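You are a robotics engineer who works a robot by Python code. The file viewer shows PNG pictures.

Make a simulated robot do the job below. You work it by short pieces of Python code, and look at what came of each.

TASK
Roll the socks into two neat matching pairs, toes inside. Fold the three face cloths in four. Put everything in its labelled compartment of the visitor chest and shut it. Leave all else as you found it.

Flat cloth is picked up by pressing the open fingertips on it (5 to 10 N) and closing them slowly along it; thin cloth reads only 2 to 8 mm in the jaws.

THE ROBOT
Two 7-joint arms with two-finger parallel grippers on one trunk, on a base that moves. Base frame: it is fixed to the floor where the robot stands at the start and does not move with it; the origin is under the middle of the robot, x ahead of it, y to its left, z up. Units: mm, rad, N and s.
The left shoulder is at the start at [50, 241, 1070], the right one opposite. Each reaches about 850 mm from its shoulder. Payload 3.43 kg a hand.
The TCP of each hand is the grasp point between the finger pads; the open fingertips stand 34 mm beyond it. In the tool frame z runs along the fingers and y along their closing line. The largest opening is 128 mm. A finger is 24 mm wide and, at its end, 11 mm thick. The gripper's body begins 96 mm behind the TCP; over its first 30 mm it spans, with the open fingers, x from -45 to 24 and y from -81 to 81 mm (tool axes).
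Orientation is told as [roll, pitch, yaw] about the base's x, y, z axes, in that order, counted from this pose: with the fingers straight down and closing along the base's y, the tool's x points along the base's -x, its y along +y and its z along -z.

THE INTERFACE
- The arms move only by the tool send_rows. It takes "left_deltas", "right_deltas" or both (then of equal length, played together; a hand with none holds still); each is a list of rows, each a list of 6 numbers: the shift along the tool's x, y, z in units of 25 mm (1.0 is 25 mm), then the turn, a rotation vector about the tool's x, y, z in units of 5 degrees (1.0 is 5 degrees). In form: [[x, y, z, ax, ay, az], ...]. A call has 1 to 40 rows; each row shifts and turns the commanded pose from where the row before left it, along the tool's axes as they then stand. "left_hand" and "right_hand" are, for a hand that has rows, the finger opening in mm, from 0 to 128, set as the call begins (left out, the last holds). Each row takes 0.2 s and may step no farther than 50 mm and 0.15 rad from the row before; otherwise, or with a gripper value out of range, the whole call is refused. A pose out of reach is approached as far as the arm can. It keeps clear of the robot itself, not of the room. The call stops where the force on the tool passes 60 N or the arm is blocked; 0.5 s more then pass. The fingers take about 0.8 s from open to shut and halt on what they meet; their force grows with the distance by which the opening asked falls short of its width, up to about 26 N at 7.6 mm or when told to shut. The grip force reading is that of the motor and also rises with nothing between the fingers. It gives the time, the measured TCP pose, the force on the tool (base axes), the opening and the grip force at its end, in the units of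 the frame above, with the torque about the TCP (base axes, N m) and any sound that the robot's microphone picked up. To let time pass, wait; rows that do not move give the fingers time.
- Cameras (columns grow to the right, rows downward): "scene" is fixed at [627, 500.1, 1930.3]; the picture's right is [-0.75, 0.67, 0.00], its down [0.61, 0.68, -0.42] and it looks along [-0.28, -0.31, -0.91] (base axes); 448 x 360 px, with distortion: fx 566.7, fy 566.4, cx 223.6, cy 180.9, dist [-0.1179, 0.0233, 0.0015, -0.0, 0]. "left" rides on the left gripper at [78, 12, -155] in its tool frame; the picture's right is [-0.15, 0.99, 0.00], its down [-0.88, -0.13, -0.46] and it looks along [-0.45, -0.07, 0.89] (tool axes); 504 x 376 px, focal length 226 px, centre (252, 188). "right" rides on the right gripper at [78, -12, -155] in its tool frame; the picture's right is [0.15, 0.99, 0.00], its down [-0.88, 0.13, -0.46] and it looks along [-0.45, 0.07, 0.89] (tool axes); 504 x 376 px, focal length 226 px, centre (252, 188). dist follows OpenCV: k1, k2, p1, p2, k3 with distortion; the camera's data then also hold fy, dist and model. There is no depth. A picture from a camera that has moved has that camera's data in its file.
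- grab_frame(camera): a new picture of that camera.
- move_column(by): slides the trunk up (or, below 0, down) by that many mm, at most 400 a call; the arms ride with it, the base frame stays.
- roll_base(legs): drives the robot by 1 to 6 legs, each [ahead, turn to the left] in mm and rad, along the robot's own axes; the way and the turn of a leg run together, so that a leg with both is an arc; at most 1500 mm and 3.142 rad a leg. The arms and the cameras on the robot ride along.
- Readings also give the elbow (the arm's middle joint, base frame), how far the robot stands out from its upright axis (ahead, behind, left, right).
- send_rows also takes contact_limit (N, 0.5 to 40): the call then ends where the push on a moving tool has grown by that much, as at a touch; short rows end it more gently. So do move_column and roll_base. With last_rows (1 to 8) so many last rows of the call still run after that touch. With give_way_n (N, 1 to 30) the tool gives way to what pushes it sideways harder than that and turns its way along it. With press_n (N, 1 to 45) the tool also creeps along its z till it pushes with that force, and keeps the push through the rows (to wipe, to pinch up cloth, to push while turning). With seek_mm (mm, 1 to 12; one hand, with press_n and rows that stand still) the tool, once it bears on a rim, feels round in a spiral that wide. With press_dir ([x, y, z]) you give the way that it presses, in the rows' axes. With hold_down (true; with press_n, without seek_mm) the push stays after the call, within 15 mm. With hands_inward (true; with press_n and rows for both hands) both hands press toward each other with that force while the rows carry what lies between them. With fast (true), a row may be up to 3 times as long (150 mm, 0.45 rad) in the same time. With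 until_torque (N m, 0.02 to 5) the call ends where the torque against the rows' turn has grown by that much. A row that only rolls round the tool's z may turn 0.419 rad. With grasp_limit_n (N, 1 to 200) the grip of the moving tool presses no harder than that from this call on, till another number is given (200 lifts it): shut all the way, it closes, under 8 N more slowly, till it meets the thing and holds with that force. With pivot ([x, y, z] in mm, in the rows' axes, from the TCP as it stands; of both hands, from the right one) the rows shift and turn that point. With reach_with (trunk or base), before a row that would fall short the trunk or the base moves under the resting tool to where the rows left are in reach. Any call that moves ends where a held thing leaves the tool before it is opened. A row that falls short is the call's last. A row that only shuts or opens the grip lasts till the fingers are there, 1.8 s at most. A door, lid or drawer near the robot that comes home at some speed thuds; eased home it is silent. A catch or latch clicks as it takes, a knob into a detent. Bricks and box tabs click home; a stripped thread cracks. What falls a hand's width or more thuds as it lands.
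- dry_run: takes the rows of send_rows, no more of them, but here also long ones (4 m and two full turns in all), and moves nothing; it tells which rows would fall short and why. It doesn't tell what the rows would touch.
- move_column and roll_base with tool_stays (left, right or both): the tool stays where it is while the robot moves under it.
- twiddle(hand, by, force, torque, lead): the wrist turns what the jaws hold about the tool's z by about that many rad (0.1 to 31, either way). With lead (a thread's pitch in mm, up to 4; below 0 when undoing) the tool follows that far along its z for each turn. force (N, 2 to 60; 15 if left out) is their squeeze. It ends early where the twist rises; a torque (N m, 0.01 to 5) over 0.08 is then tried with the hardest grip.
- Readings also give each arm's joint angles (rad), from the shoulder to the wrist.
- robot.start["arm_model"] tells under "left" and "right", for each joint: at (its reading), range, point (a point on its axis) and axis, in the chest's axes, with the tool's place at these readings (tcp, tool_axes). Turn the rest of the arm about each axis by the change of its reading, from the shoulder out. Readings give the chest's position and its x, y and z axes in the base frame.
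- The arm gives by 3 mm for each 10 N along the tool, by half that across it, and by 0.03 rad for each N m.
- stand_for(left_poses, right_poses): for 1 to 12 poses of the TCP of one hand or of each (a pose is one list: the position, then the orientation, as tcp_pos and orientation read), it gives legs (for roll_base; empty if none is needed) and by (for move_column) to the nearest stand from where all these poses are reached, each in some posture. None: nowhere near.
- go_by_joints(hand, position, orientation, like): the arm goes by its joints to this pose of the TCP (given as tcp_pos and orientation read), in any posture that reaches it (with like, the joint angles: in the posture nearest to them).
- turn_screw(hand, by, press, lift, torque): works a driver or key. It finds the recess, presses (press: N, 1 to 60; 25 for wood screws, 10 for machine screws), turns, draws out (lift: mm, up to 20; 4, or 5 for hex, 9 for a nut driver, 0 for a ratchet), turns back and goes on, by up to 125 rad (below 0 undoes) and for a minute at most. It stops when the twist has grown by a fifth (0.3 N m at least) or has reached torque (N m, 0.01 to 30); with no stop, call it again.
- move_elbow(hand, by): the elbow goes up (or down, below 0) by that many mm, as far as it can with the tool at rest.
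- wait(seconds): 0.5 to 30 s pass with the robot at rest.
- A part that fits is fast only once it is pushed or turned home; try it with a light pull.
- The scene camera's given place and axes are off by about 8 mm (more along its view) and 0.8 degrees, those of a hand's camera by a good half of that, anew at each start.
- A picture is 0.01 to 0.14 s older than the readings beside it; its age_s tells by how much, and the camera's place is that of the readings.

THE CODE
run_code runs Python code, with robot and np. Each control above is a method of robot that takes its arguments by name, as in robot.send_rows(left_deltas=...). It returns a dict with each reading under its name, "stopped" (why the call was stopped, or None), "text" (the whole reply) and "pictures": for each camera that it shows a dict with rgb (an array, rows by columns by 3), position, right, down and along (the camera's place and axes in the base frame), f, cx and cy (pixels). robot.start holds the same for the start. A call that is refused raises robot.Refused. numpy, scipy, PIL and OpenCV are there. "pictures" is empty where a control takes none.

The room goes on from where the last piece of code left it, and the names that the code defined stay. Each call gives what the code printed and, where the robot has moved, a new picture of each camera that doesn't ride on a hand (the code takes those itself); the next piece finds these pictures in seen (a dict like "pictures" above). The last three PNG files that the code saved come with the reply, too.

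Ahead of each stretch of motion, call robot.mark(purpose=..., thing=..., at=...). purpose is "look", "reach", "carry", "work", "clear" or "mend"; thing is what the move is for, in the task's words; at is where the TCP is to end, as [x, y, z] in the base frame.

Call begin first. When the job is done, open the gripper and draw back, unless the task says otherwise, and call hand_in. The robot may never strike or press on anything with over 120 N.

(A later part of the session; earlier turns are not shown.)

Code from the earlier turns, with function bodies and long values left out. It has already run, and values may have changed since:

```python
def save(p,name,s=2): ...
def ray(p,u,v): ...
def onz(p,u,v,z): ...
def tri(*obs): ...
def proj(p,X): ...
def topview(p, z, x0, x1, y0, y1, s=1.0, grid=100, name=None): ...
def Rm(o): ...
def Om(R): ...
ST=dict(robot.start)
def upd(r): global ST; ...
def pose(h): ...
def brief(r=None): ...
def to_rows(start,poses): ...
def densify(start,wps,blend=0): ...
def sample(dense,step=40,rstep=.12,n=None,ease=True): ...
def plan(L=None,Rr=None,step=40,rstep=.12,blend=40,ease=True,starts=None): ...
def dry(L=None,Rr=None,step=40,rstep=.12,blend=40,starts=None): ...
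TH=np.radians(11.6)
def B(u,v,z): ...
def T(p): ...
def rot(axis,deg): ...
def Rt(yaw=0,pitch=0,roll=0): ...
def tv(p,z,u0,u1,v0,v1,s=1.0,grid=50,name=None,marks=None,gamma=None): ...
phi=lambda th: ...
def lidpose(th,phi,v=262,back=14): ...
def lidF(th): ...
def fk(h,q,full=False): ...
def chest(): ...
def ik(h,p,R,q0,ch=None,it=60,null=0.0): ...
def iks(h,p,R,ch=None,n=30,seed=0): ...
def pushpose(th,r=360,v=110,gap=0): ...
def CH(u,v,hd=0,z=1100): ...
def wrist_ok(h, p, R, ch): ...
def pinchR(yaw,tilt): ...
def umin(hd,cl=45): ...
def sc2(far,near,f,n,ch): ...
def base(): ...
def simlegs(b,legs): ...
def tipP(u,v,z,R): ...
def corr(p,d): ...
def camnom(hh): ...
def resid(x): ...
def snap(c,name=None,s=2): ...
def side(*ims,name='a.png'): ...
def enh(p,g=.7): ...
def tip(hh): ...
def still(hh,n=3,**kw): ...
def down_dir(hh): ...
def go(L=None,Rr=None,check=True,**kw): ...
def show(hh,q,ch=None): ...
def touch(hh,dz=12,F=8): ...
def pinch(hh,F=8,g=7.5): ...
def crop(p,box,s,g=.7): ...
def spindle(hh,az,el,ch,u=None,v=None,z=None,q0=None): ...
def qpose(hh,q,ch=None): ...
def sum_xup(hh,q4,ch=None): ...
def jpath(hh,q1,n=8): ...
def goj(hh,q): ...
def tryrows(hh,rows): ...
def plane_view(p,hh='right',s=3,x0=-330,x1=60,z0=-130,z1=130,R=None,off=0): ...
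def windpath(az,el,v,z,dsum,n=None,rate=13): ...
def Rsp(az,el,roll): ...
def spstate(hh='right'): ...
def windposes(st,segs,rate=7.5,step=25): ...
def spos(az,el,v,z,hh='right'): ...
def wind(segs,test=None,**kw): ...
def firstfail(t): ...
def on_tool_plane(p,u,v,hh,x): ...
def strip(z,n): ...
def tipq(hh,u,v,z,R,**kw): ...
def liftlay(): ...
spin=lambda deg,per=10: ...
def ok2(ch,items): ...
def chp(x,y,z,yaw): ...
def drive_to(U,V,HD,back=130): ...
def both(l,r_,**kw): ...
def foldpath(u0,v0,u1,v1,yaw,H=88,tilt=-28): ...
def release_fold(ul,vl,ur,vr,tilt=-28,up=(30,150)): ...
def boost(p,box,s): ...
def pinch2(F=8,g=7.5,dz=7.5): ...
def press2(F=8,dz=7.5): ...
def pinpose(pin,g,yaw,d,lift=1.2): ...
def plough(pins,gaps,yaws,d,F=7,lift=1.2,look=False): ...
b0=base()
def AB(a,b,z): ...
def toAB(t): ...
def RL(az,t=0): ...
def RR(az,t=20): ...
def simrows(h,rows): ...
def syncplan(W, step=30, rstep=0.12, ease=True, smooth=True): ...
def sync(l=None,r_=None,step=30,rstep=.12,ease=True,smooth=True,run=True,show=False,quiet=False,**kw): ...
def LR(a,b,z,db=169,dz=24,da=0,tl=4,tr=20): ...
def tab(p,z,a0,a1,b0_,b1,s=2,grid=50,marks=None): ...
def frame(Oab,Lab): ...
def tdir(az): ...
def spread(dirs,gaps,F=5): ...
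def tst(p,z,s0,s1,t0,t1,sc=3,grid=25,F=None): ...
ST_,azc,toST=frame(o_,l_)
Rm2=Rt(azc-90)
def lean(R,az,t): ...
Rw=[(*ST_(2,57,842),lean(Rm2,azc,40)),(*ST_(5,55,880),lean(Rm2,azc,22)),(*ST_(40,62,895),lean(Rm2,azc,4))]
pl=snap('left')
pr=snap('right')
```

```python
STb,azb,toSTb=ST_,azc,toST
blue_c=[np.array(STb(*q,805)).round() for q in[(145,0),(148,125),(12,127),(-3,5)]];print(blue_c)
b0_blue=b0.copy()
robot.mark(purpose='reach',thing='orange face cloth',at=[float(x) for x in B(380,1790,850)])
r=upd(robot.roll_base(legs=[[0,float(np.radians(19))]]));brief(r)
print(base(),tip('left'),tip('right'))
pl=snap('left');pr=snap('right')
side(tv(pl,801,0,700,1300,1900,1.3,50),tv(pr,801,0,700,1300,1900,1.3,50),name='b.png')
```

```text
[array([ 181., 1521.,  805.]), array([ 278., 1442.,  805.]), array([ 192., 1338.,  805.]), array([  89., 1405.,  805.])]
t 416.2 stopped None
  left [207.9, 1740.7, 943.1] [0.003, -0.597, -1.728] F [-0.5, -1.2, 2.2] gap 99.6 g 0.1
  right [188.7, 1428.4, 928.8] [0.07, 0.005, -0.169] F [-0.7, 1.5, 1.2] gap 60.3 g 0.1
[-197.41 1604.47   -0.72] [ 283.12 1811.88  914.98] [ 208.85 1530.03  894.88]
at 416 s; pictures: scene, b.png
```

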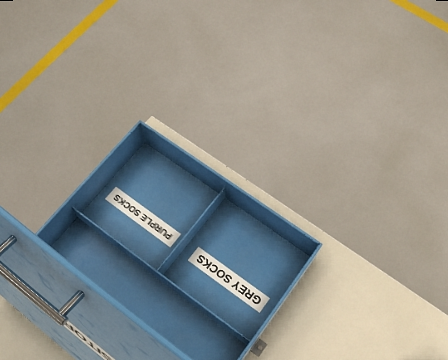

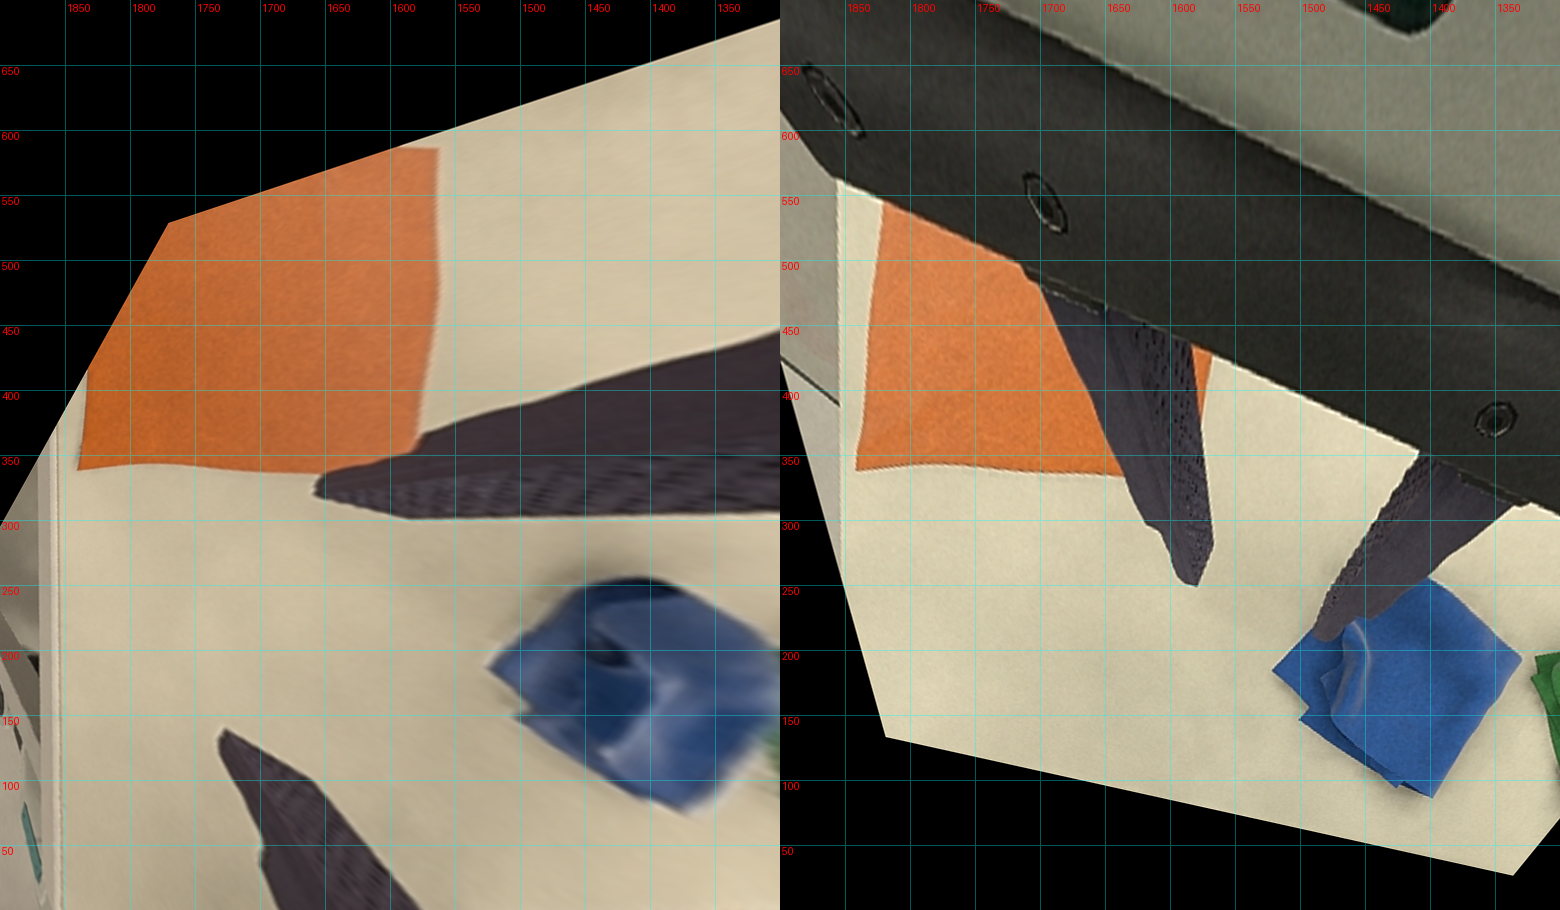

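```python
RoL,RoR=Rt(-93.5),Rt(86.5)
robot.mark(purpose='reach',thing='orange face cloth',at=[float(x) for x in tipP(386,1792,802,RoL)[0]])
Lw=[(370,1795,860,pinchR(-96,7)),(386,1792,809,RoL)];Rw=[(350,1603,860,Rt(68)),(376,1616,809,RoR)]
r=sync(Lw,Rw,step=32,rstep=.145,left_hand=50,right_hand=50)
press2(F=6,dz=7)
```

```text
t 419.7 stopped None ('left', array([ 385.8, 1791.6,  808.9]), [-0.2, 0.0, 2.7], 50.1) ('right', array([ 375.1, 1615.8,  808.9]), [-0.5, 0.4, -0.1], 50.1)
[ 385.44 1791.87  801.4 ] [ 376.33 1616.12  801.8 ] [0.1, 1.2, 4.7] [-0.6, -0.8, 6.2]
at 421 s; pictures: scene
```

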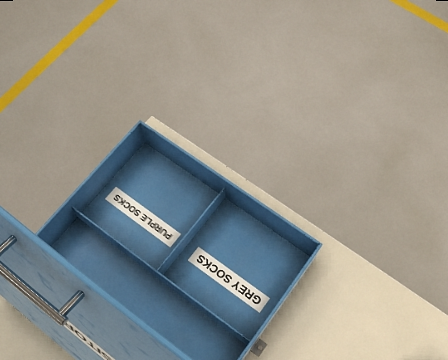

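```python
tl,tr=tip('left'),tip('right');d=np.array([-190,-14,0])
robot.mark(purpose='work',thing='orange face cloth',at=[float(x) for x in tipP(*(tl+d),RoL)[0]])
r=sync([(*(tl+d),RoL)],[(*(tr+d),RoR)],step=20,press_n=6)
robot.mark(purpose='reach',thing='orange face cloth',at=[float(x) for x in tipP(278,1769,802,RoL)[0]])
r=sync([(200,1778,822,RoL),(240,1774,835,RoL),(278,1770,822,RoL)],[(190,1602,822,RoR),(230,1600,835,RoR),(268,1598,822,RoR)],step=22)
pl=snap('left');pr=snap('right')
side(tv(pl,801,100,450,1500,1860,2.4,50),tv(pr,801,100,450,1500,1860,2.4,50),name='b.png')
```

```text
t 424.2 stopped None ('left', array([ 196.9, 1778.1,  801.4]), [2.4, 1.0, 6.7], 49.8) ('right', array([ 186.5, 1602.8,  801.8]), [0.6, 0.4, 6.0], 49.8)
t 425.9 stopped None ('left', array([ 276.6, 1770.1,  819.9]), [-0.6, 0.6, 1.9], 50.1) ('right', array([ 267.3, 1597.3,  818.7]), [-1.2, 1.6, 1.5], 50.1)
at 426 s; pictures: scene, b.png
```

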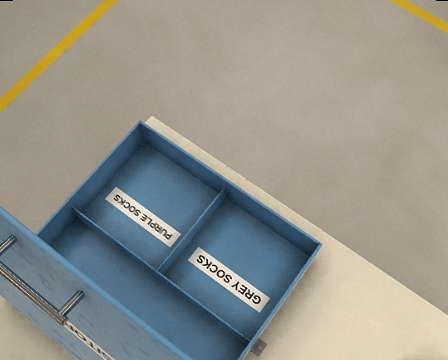

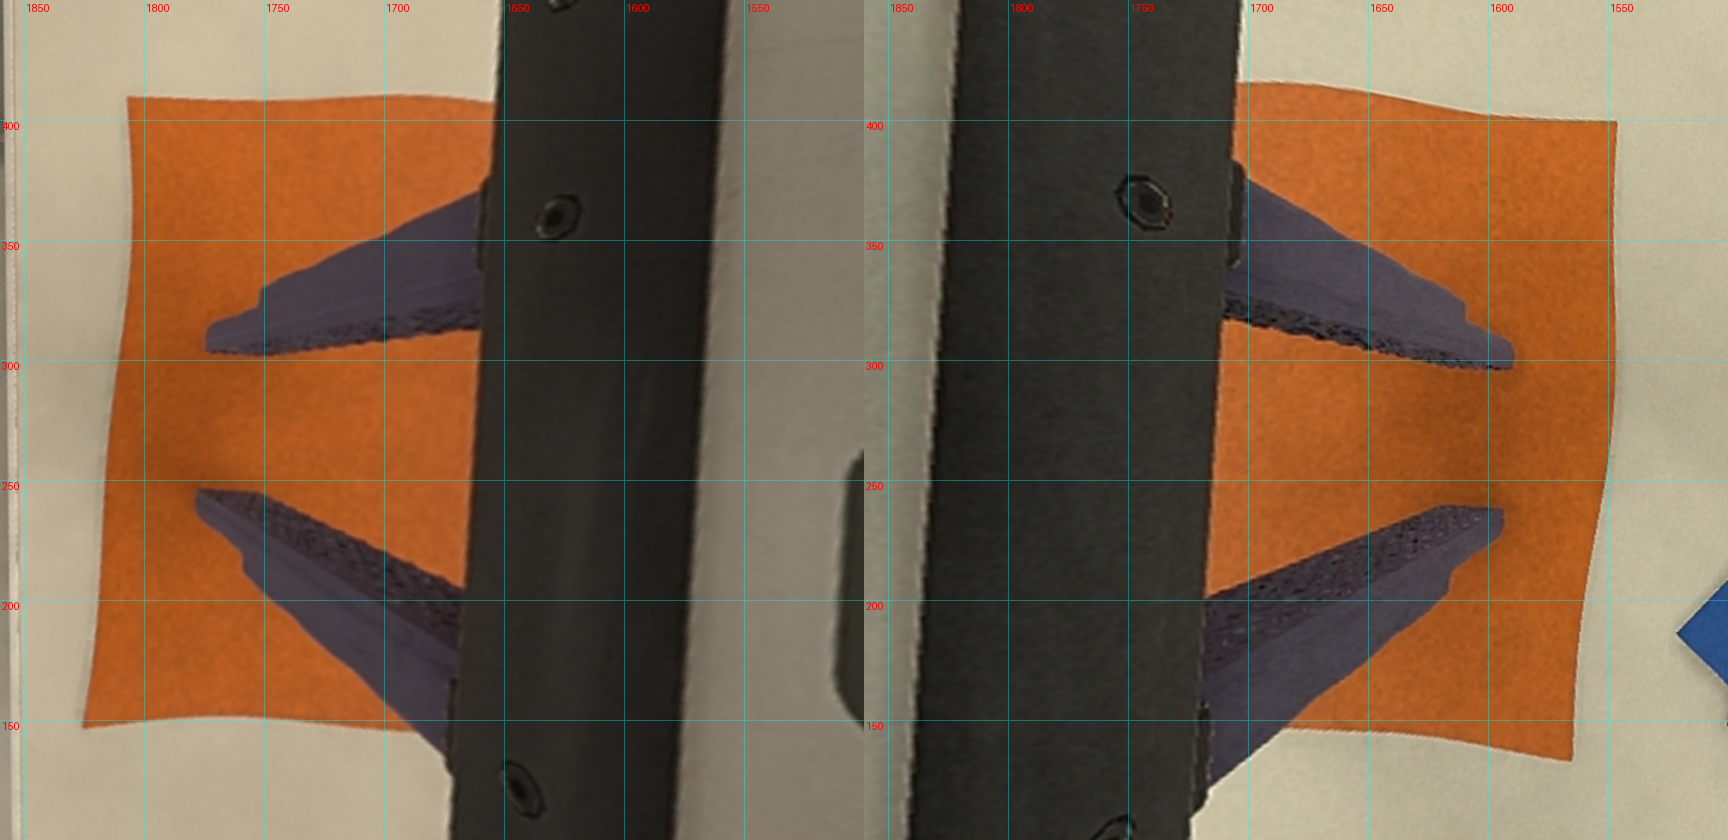

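```python
def OL(u,z,t,dv=0): return (u+6,1770+dv-(u-275)*.06,z,lean(RoL,-3.5,t)),(u-6,1597+dv-(u-275)*.06,z,lean(RoR,-3.5,t))
W1=[OL(285,850,0),OL(335,918,0,4),OL(378,942,0,8)]
W2=[OL(366,916,4,8),OL(300,856,26,8),OL(232,816,48,8)]
W_=W1+W2
sync([w[0] for w in W_],[w[1] for w in W_],step=22,run=False)
r=sync([(281,1770,809,RoL)],[(268.5,1597,809,RoR)],step=12,quiet=True)
pinch2(F=8)
```

```text
every row is in reach
[ 281.18 1770.22  801.1 ] [ 267.84 1597.45  801.5 ] [-0.3, 2.2, 7.3] [-1.2, -1.5, 9.2] 50.1 50.1
432.1 gaps 2.7 10.8 17.6 5.7 [ 280.84 1769.1   801.2 ] [ 268.5  1598.23  801.6 ]
at 432 s; pictures: scene
```

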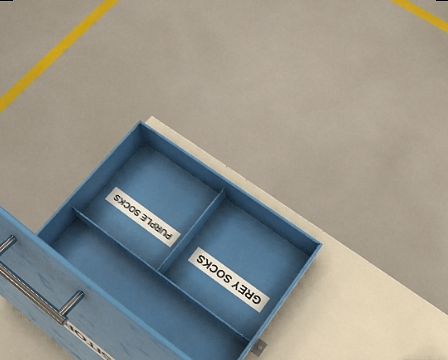

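```python
r=still(['left','right'],1,left_hand=0,right_hand=0,grasp_limit_n=200);print(ST['left_finger_gap'],ST['right_finger_gap'],ST['left_gripper_force'],ST['right_gripper_force'])
pl=snap('left');pr=snap('right')
side(crop(pl,(80,60,430,250),2.6),crop(pr,(80,60,430,250),2.6),name='a.png')
```

```text
2.7 8.1 18.0 17.4
at 433 s; pictures: scene, a.png
```

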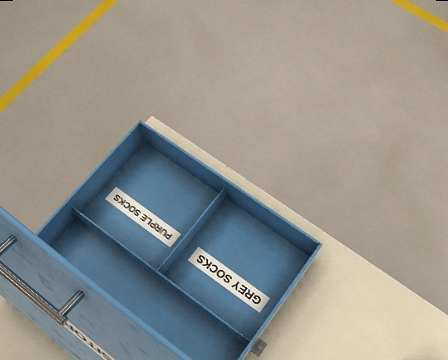

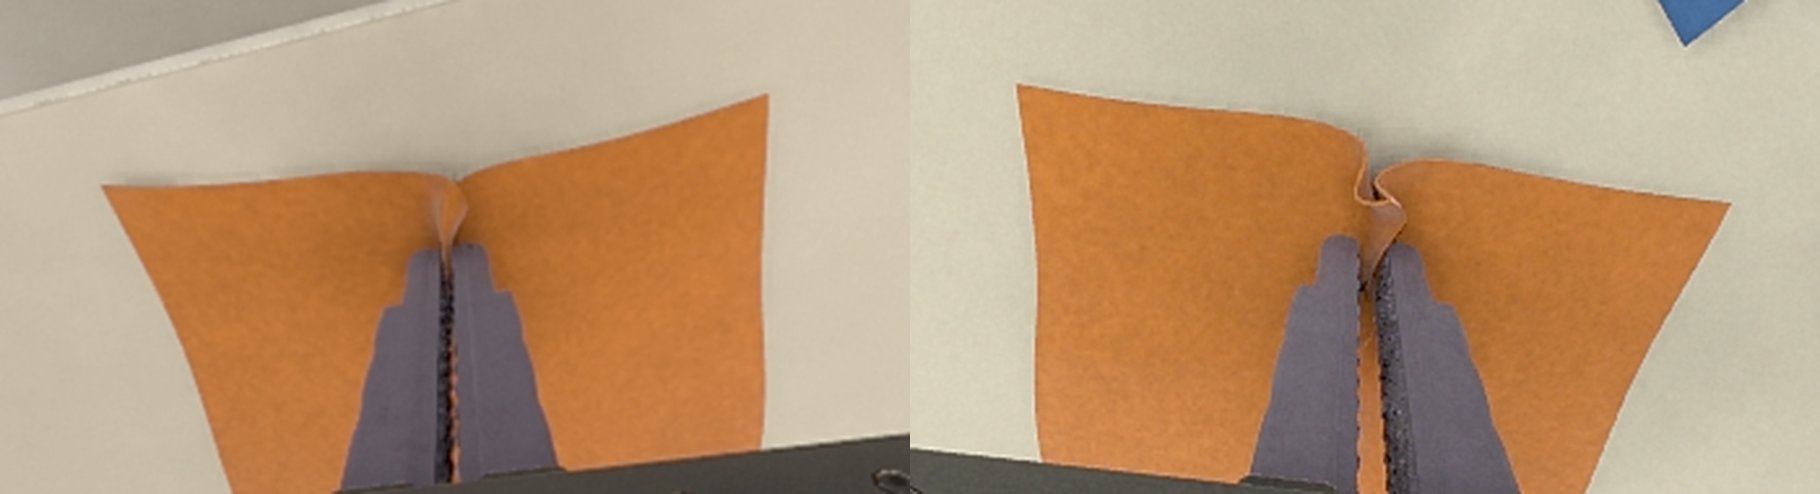

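```python
robot.mark(purpose='work',thing='orange face cloth',at=[float(x) for x in tipP(*W_[-1][0])[0]])
r=sync([w[0] for w in W_],[w[1] for w in W_],step=20,rstep=.1)
pl=snap('left');pr=snap('right')
side(crop(pl,(80,20,504,250),2.2),crop(pr,(0,20,424,250),2.2),name='a.png')
side(tv(pl,803,150,450,1500,1860,2.4,50),tv(pr,803,150,450,1500,1860,2.4,50),name='b.png')
```

```text
t 437.9 stopped None ('left', array([ 238.4, 1781.2,  812.2]), [1.8, -0.5, -0.1], 2.7) ('right', array([ 225.5, 1607.3,  811.8]), [0.5, 2.5, 2.8], 7.8)
at 438 s; pictures: scene, a.png, b.png
```

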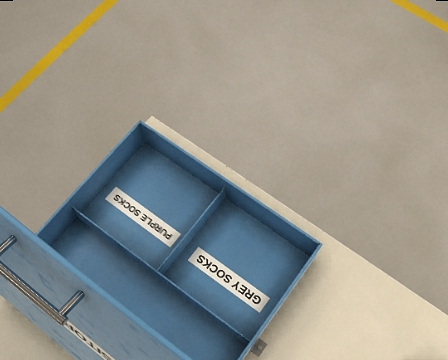

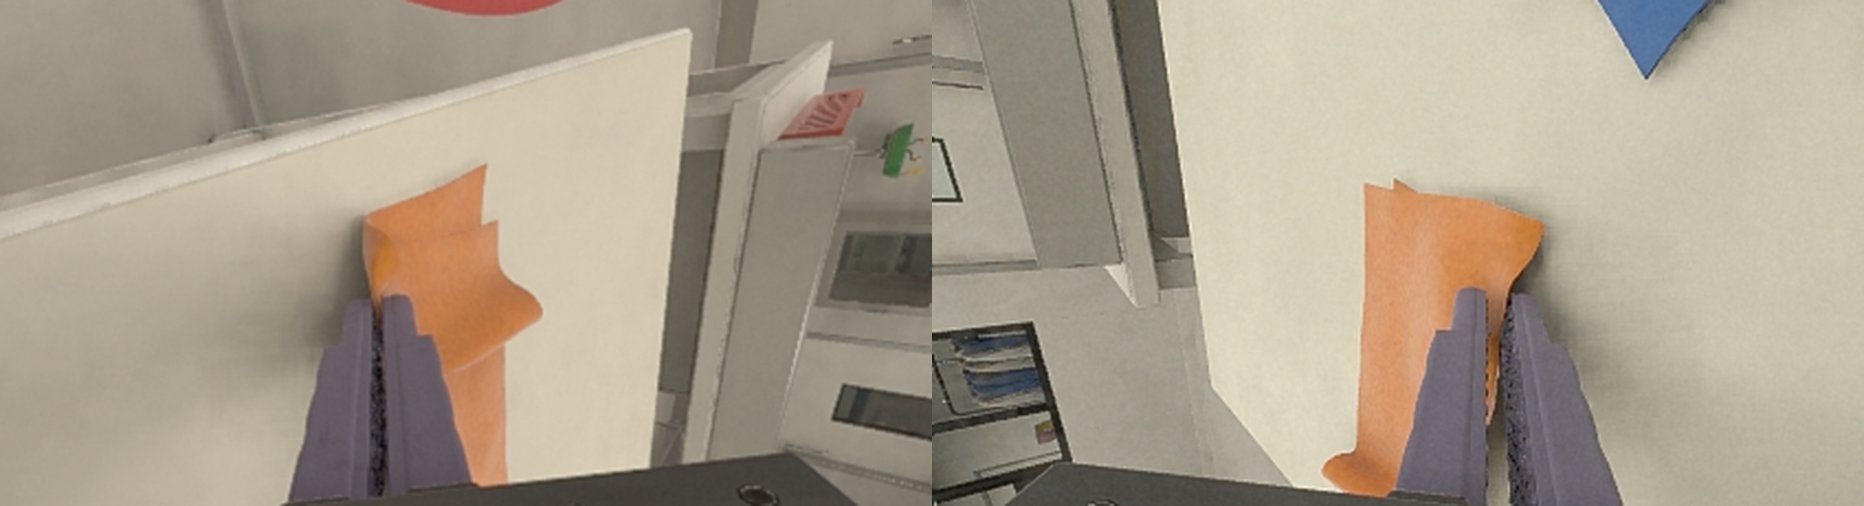

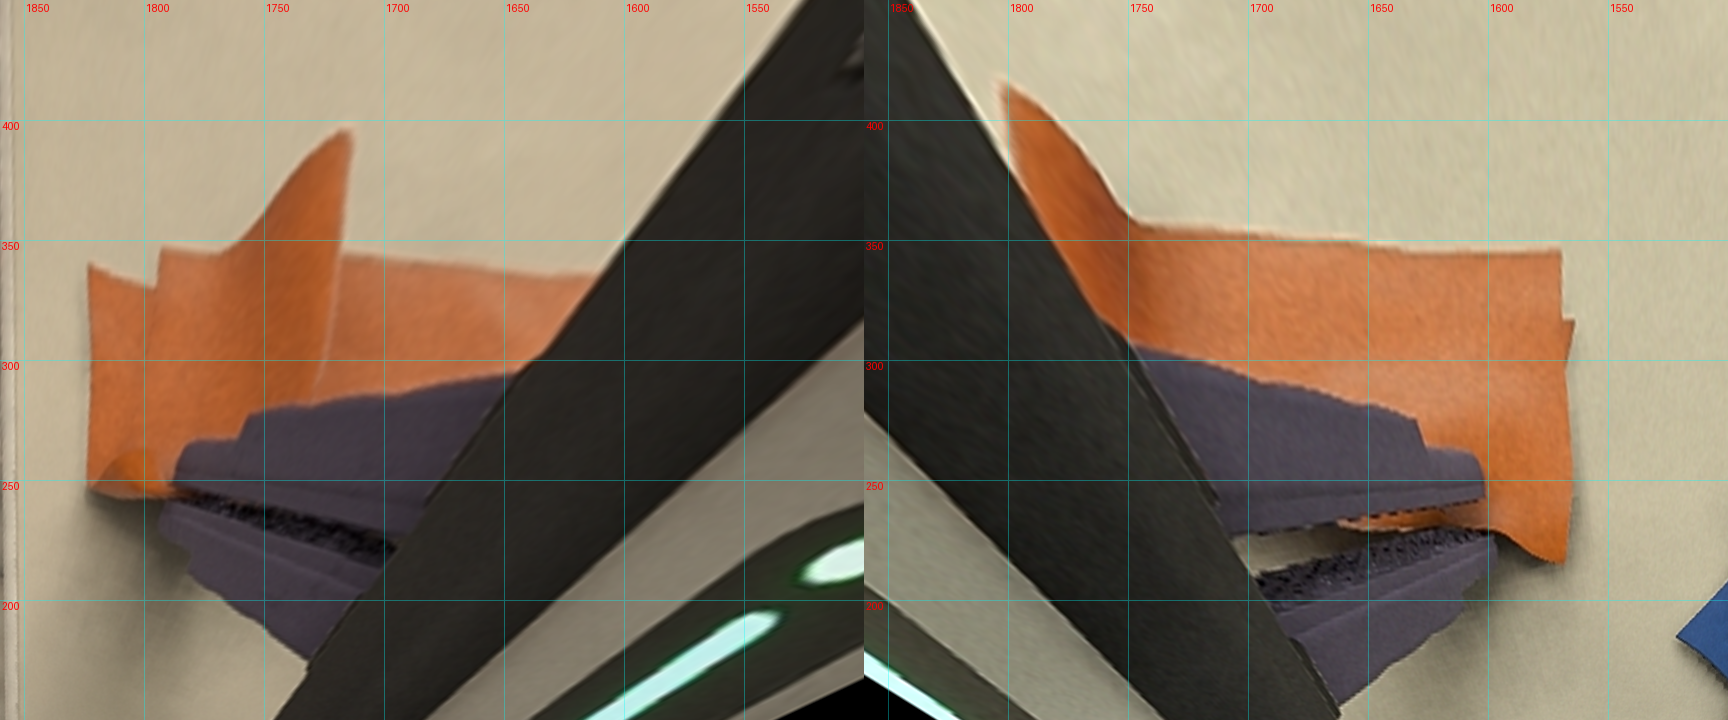

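```python
robot.mark(purpose='clear',thing='orange face cloth',at=[float(x) for x in tipP(*OL(255,885,10,8)[0])[0]])
r=still(['left','right'],1,left_hand=20,right_hand=22)
W_=[OL(204,840,48,8),OL(215,872,28,8),OL(270,880,4,8)]
r=sync([w[0] for w in W_],[w[1] for w in W_],step=25,rstep=.13,left_hand=52,right_hand=52)
pl=snap('left');pr=snap('right')
side(crop(pl,(80,20,430,250),2.6),crop(pr,(80,20,430,250),2.6),name='a.png')
side(tv(pl,803,150,420,1500,1860,2.5,50),tv(pr,803,150,420,1500,1860,2.5,50),name='b.png')
```

```text
t 441.5 stopped None ('left', array([ 274.2, 1777.9,  876. ]), [-1.5, -0.4, 1.1], 52.5) ('right', array([ 262.2, 1605.7,  873.2]), [-1.8, 0.7, 0.8], 51.9)
at 442 s; pictures: scene, a.png, b.png
```

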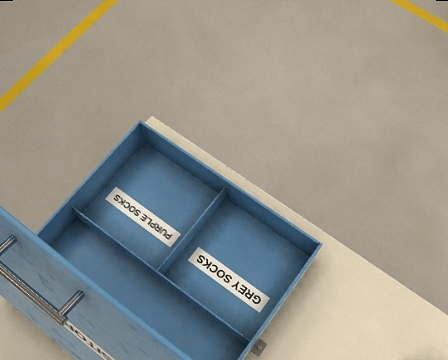

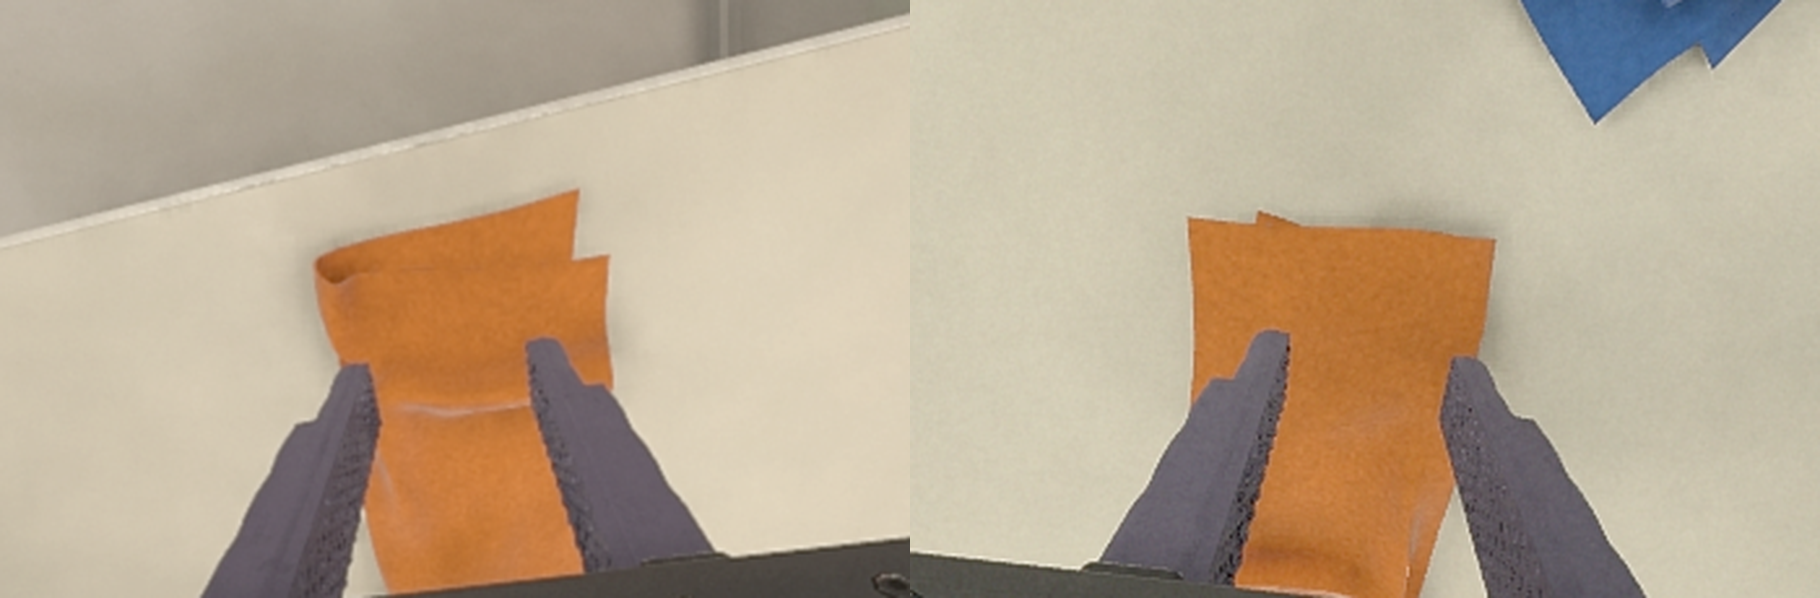

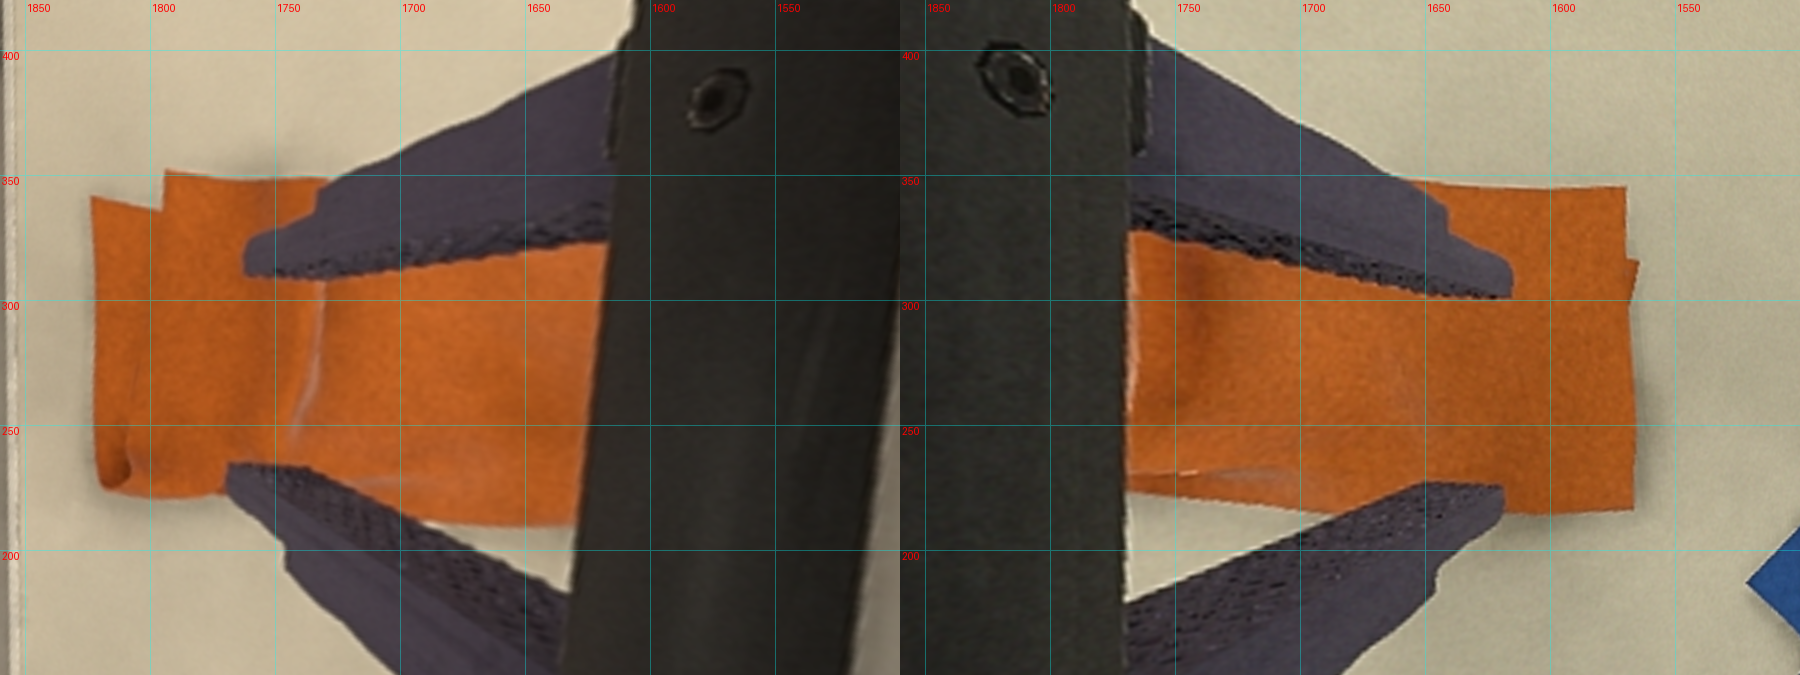

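```python
Ro2=Rt(-2);Rb=Rt(azb-90)
robot.mark(purpose='reach',thing='orange face cloth',at=[float(x) for x in tipP(279,1700,803,Ro2)[0]])
Lw=[(277,1745,878,Rt(-55)),(279,1703,862,Rt(-8)),(279,1700,846,Ro2)]
Rw=[(225,1500,890,Rt(35)),(160,1398,890,Rt(-28)),(*STb(14,62,880),Rb)]
sync(Lw,Rw,step=32,rstep=.145,run=False,show=True)
r=sync(Lw,Rw,step=32,rstep=.145,left_hand=47,right_hand=52)
pl=snap('left');pr=snap('right');pr_b1=pr
side(crop(pl,(60,20,480,250),2.3),crop(pr,(140,20,420,230),3),name='a.png')
side(tv(pl,803,150,420,1520,1860,2.5,50),tst(pr,808,-60,200,-40,160,3.5,F=STb),name='b.png')
```

```text
[[ 274. 1776.  876.  260. 1597.  875.  179.]
 [ 275. 1771.  877.  255. 1581.  878.  191.]
 [ 275. 1766.  877.  250. 1565.  882.  203.]
 [ 276. 1761.  878.  245. 1550.  885.  214.]
 [ 276. 1757.  878.  240. 1535.  887.  225.]
 [ 277. 1752.  878.  234. 1520.  889.  236.]
 [ 277. 1747.  878.  228. 1506.  890.  246.]
 [ 277. 1742.  878.  221. 1492.  890.  256.]
 [ 277. 1737.  877.  215. 1479.  890.  265.]
 [ 278. 1731.  876.  208. 1466.  890.  274.]
 [ 278. 1725.  875.  200. 1454.  890.  283.]
 [ 278. 1719.  873.  193. 1442.  890.  291.]
 [ 279. 1714.  871.  184. 1430.  890.  300.]
 [ 279. 1709.  868.  176. 1418.  890.  309.]
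 [ 279. 1705.  865.  168. 1407.  890.  319.]
 [ 279. 1703.  861.  159. 1396.  890.  330.]
 [ 279. 1701.  852.  149. 1386.  884.  342.]
 [ 279. 1700.  846.  143. 1381.  880.  348.]]
every row is in reach
t 446.2 stopped None ('left', array([ 279.5, 1700.2,  846.1]), [-0.5, 1.1, 2.0], 47.4) ('right', array([ 143.3, 1380.8,  881.8]), [-0.4, 1.2, 0.2], 51.9)
at 446 s; pictures: scene, a.png, b.png
```

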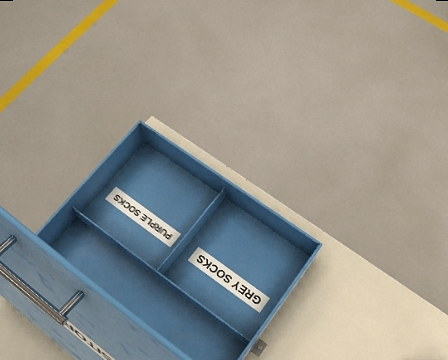

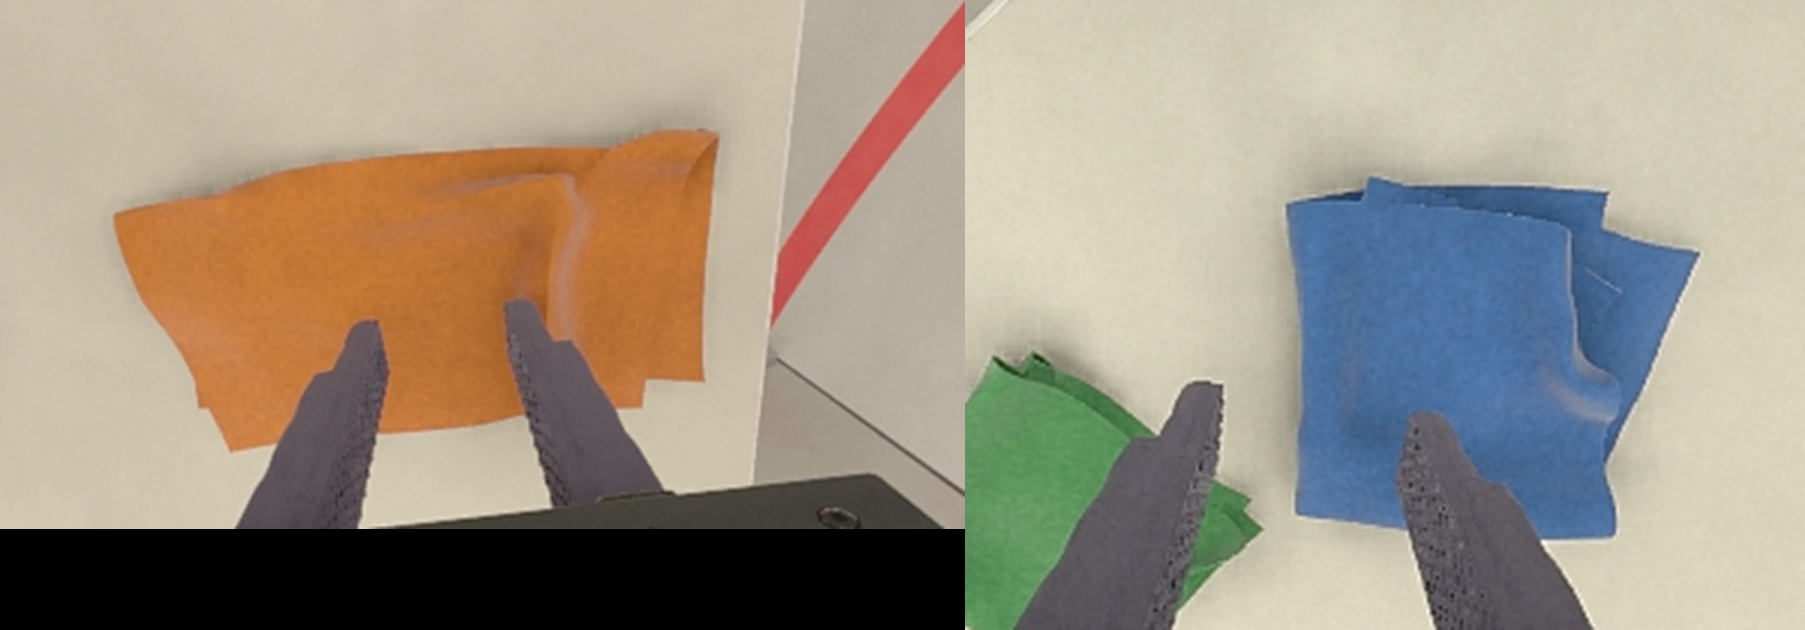

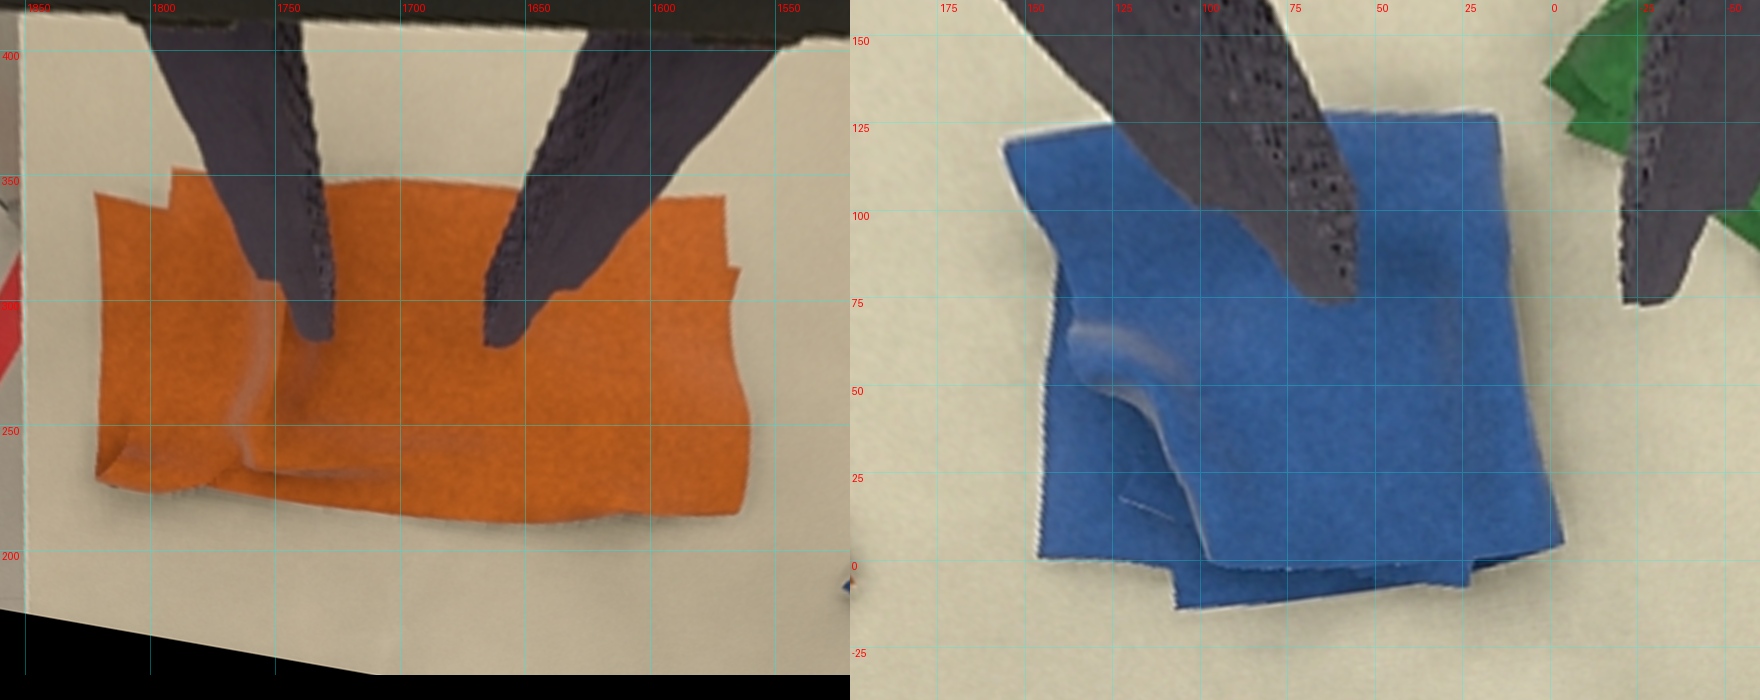

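```python
sync([(280,1700,813,Ro2)],None,step=16,quiet=True)
touch('left')
pinch('left')
r=still('left',1,left_hand=0,grasp_limit_n=200);print(ST['left_finger_gap'])
robot.mark(purpose='work',thing='orange face cloth',at=[float(x) for x in tipP(250,1700,960,Ro2)[0]])
r=sync([(280,1700,860,Ro2),(270,1700,925,Ro2),(240,1700,965,Ro2)],None,step=22)
pl=snap('left');pr=snap('right')
side(crop(pl,(180,50,330,210),5.5),crop(pr,(0,0,504,376),1.8),name='a.png')
```

```text
touch left [ 279.98 1700.02  801.8 ] [-1.7, -0.7, 6.8]
pinch left [ 280.29 1699.16  801.7 ] [-0.6, 0.3, 8.8] gap 10.8 8.4 None
8.7
t 455.8 stopped None ('left', array([ 240.5, 1700.9,  961.4]), [0.9, 0.2, 0.3], 8.1)
at 456 s; pictures: scene, a.png
```

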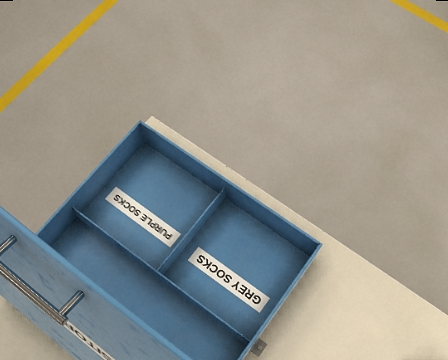

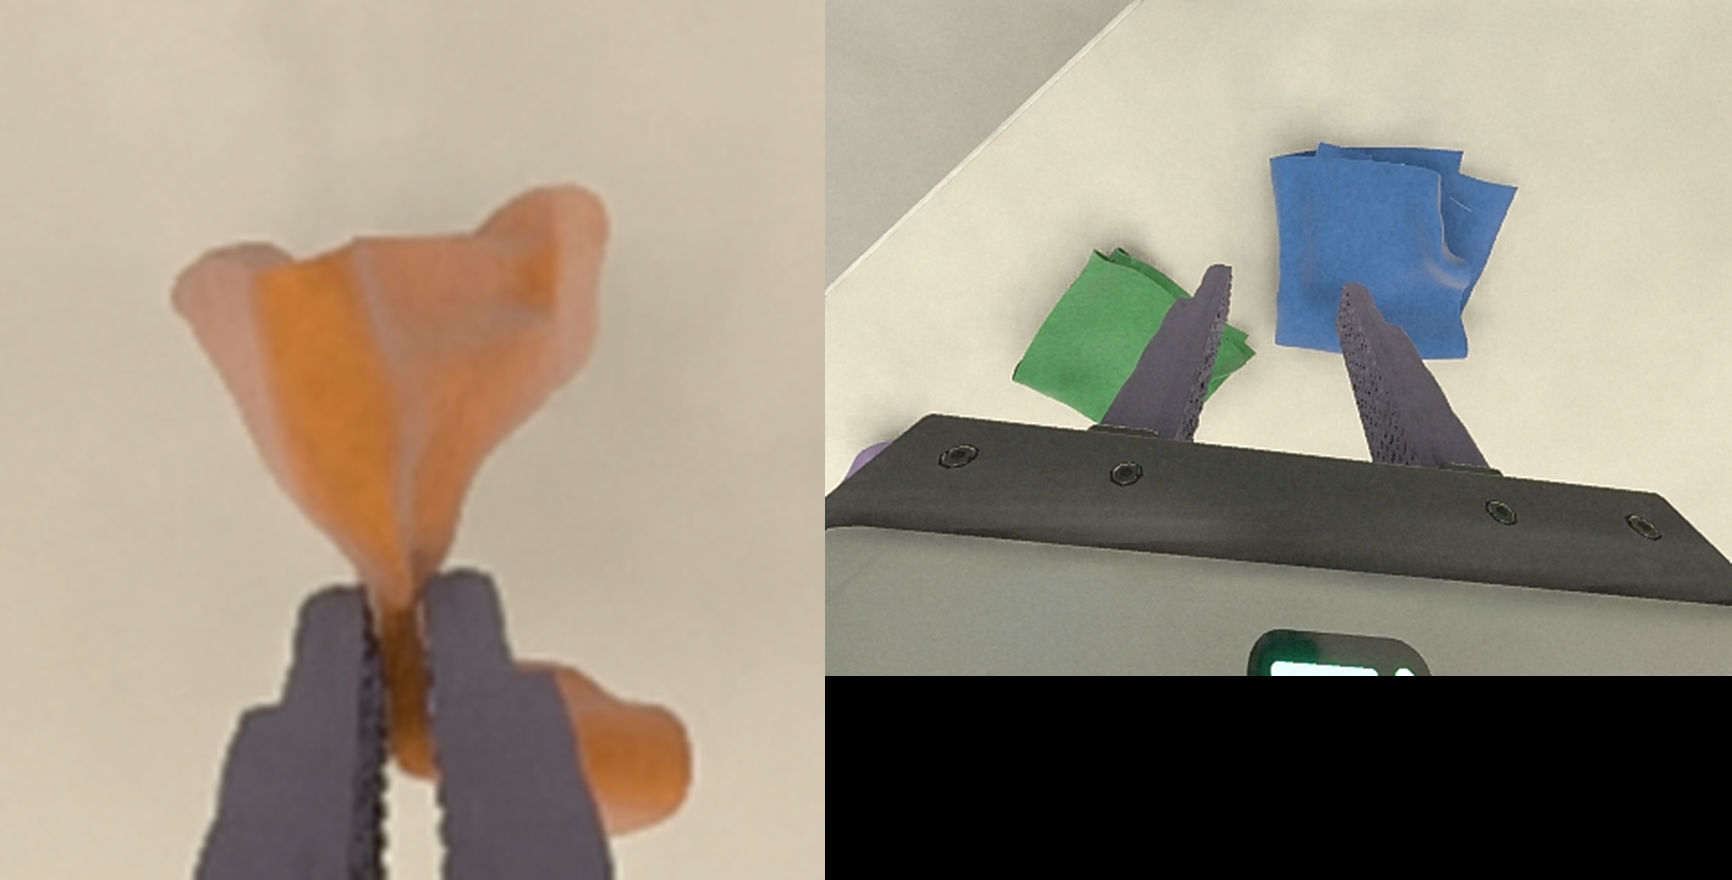

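```python
Ro3=Rt(-90)
Lw=[(310,1712,962,Rt(-50)),(372,1720,945,Rt(-88)),(362,1720,921,lean(Ro3,0,6)),(298,1720,862,lean(Ro3,0,30)),(232,1720,819,lean(Ro3,0,50))]
robot.mark(purpose='work',thing='orange face cloth',at=[float(x) for x in tipP(*Lw[-1])[0]])
r=sync(Lw[:2],None,step=25,rstep=.13)
pl=snap('left');side(crop(pl,(160,50,350,230),5),name='b.png')
r=sync(Lw[2:],None,step=18,rstep=.1)
pl=snap('left')
side(crop(pl,(160,50,400,250),4),name='a.png')
```

```text
t 459.1 stopped None ('left', array([ 372.1, 1719.7,  944.6]), [-1.8, 0.3, 1.2], 8.1)
t 462.2 stopped None ('left', array([ 231.8, 1719.5,  819.3]), [1.5, 2.1, 1.6], 8.1)
at 462 s; pictures: scene, b.png, a.png
```

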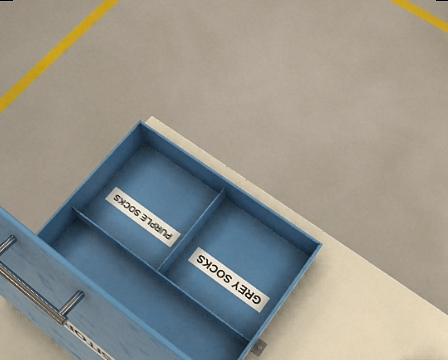

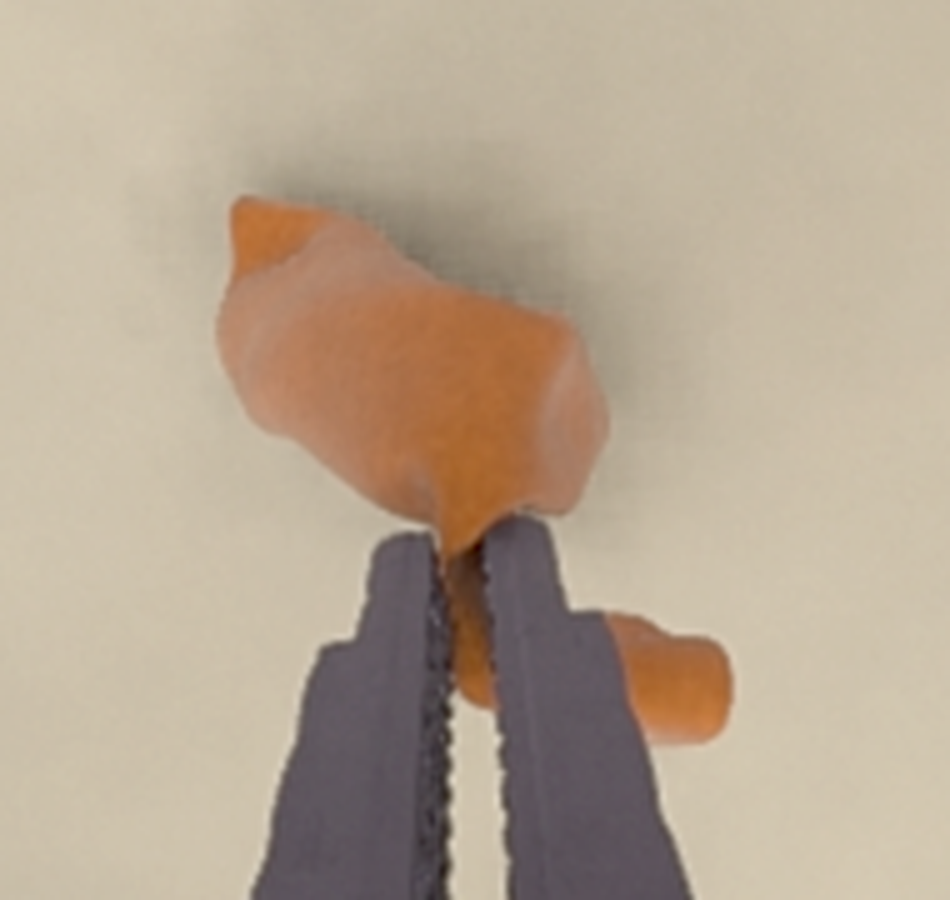

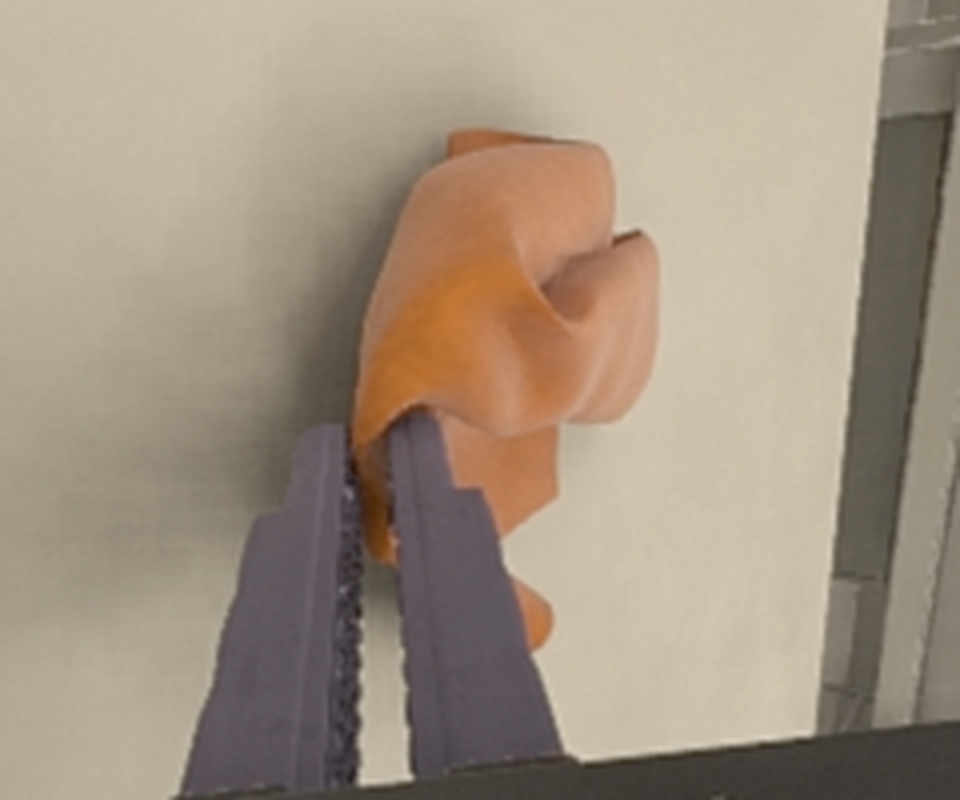

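```python
robot.mark(purpose='clear',thing='orange face cloth',at=[float(x) for x in tipP(265,1715,890,Ro3)[0]])
r=still('left',1,left_hand=24)
Lw=[(203,1720,843,lean(Ro3,0,50)),(205,1718,880,lean(Ro3,0,28)),(262,1708,895,lean(Ro3,0,3))]
r=sync(Lw,None,step=25,rstep=.13,left_hand=80)
pl=snap('left');pl_o1=pl
side(crop(pl,(160,50,380,230),4.5),tv(pl,808,180,400,1600,1840,3.5,25),name='a.png')
```

```text
t 465.7 stopped None ('left', array([ 262.2, 1707.6,  895.3]), [-1.0, 0.7, 0.2], 80.1)
at 466 s; pictures: scene, a.png
```

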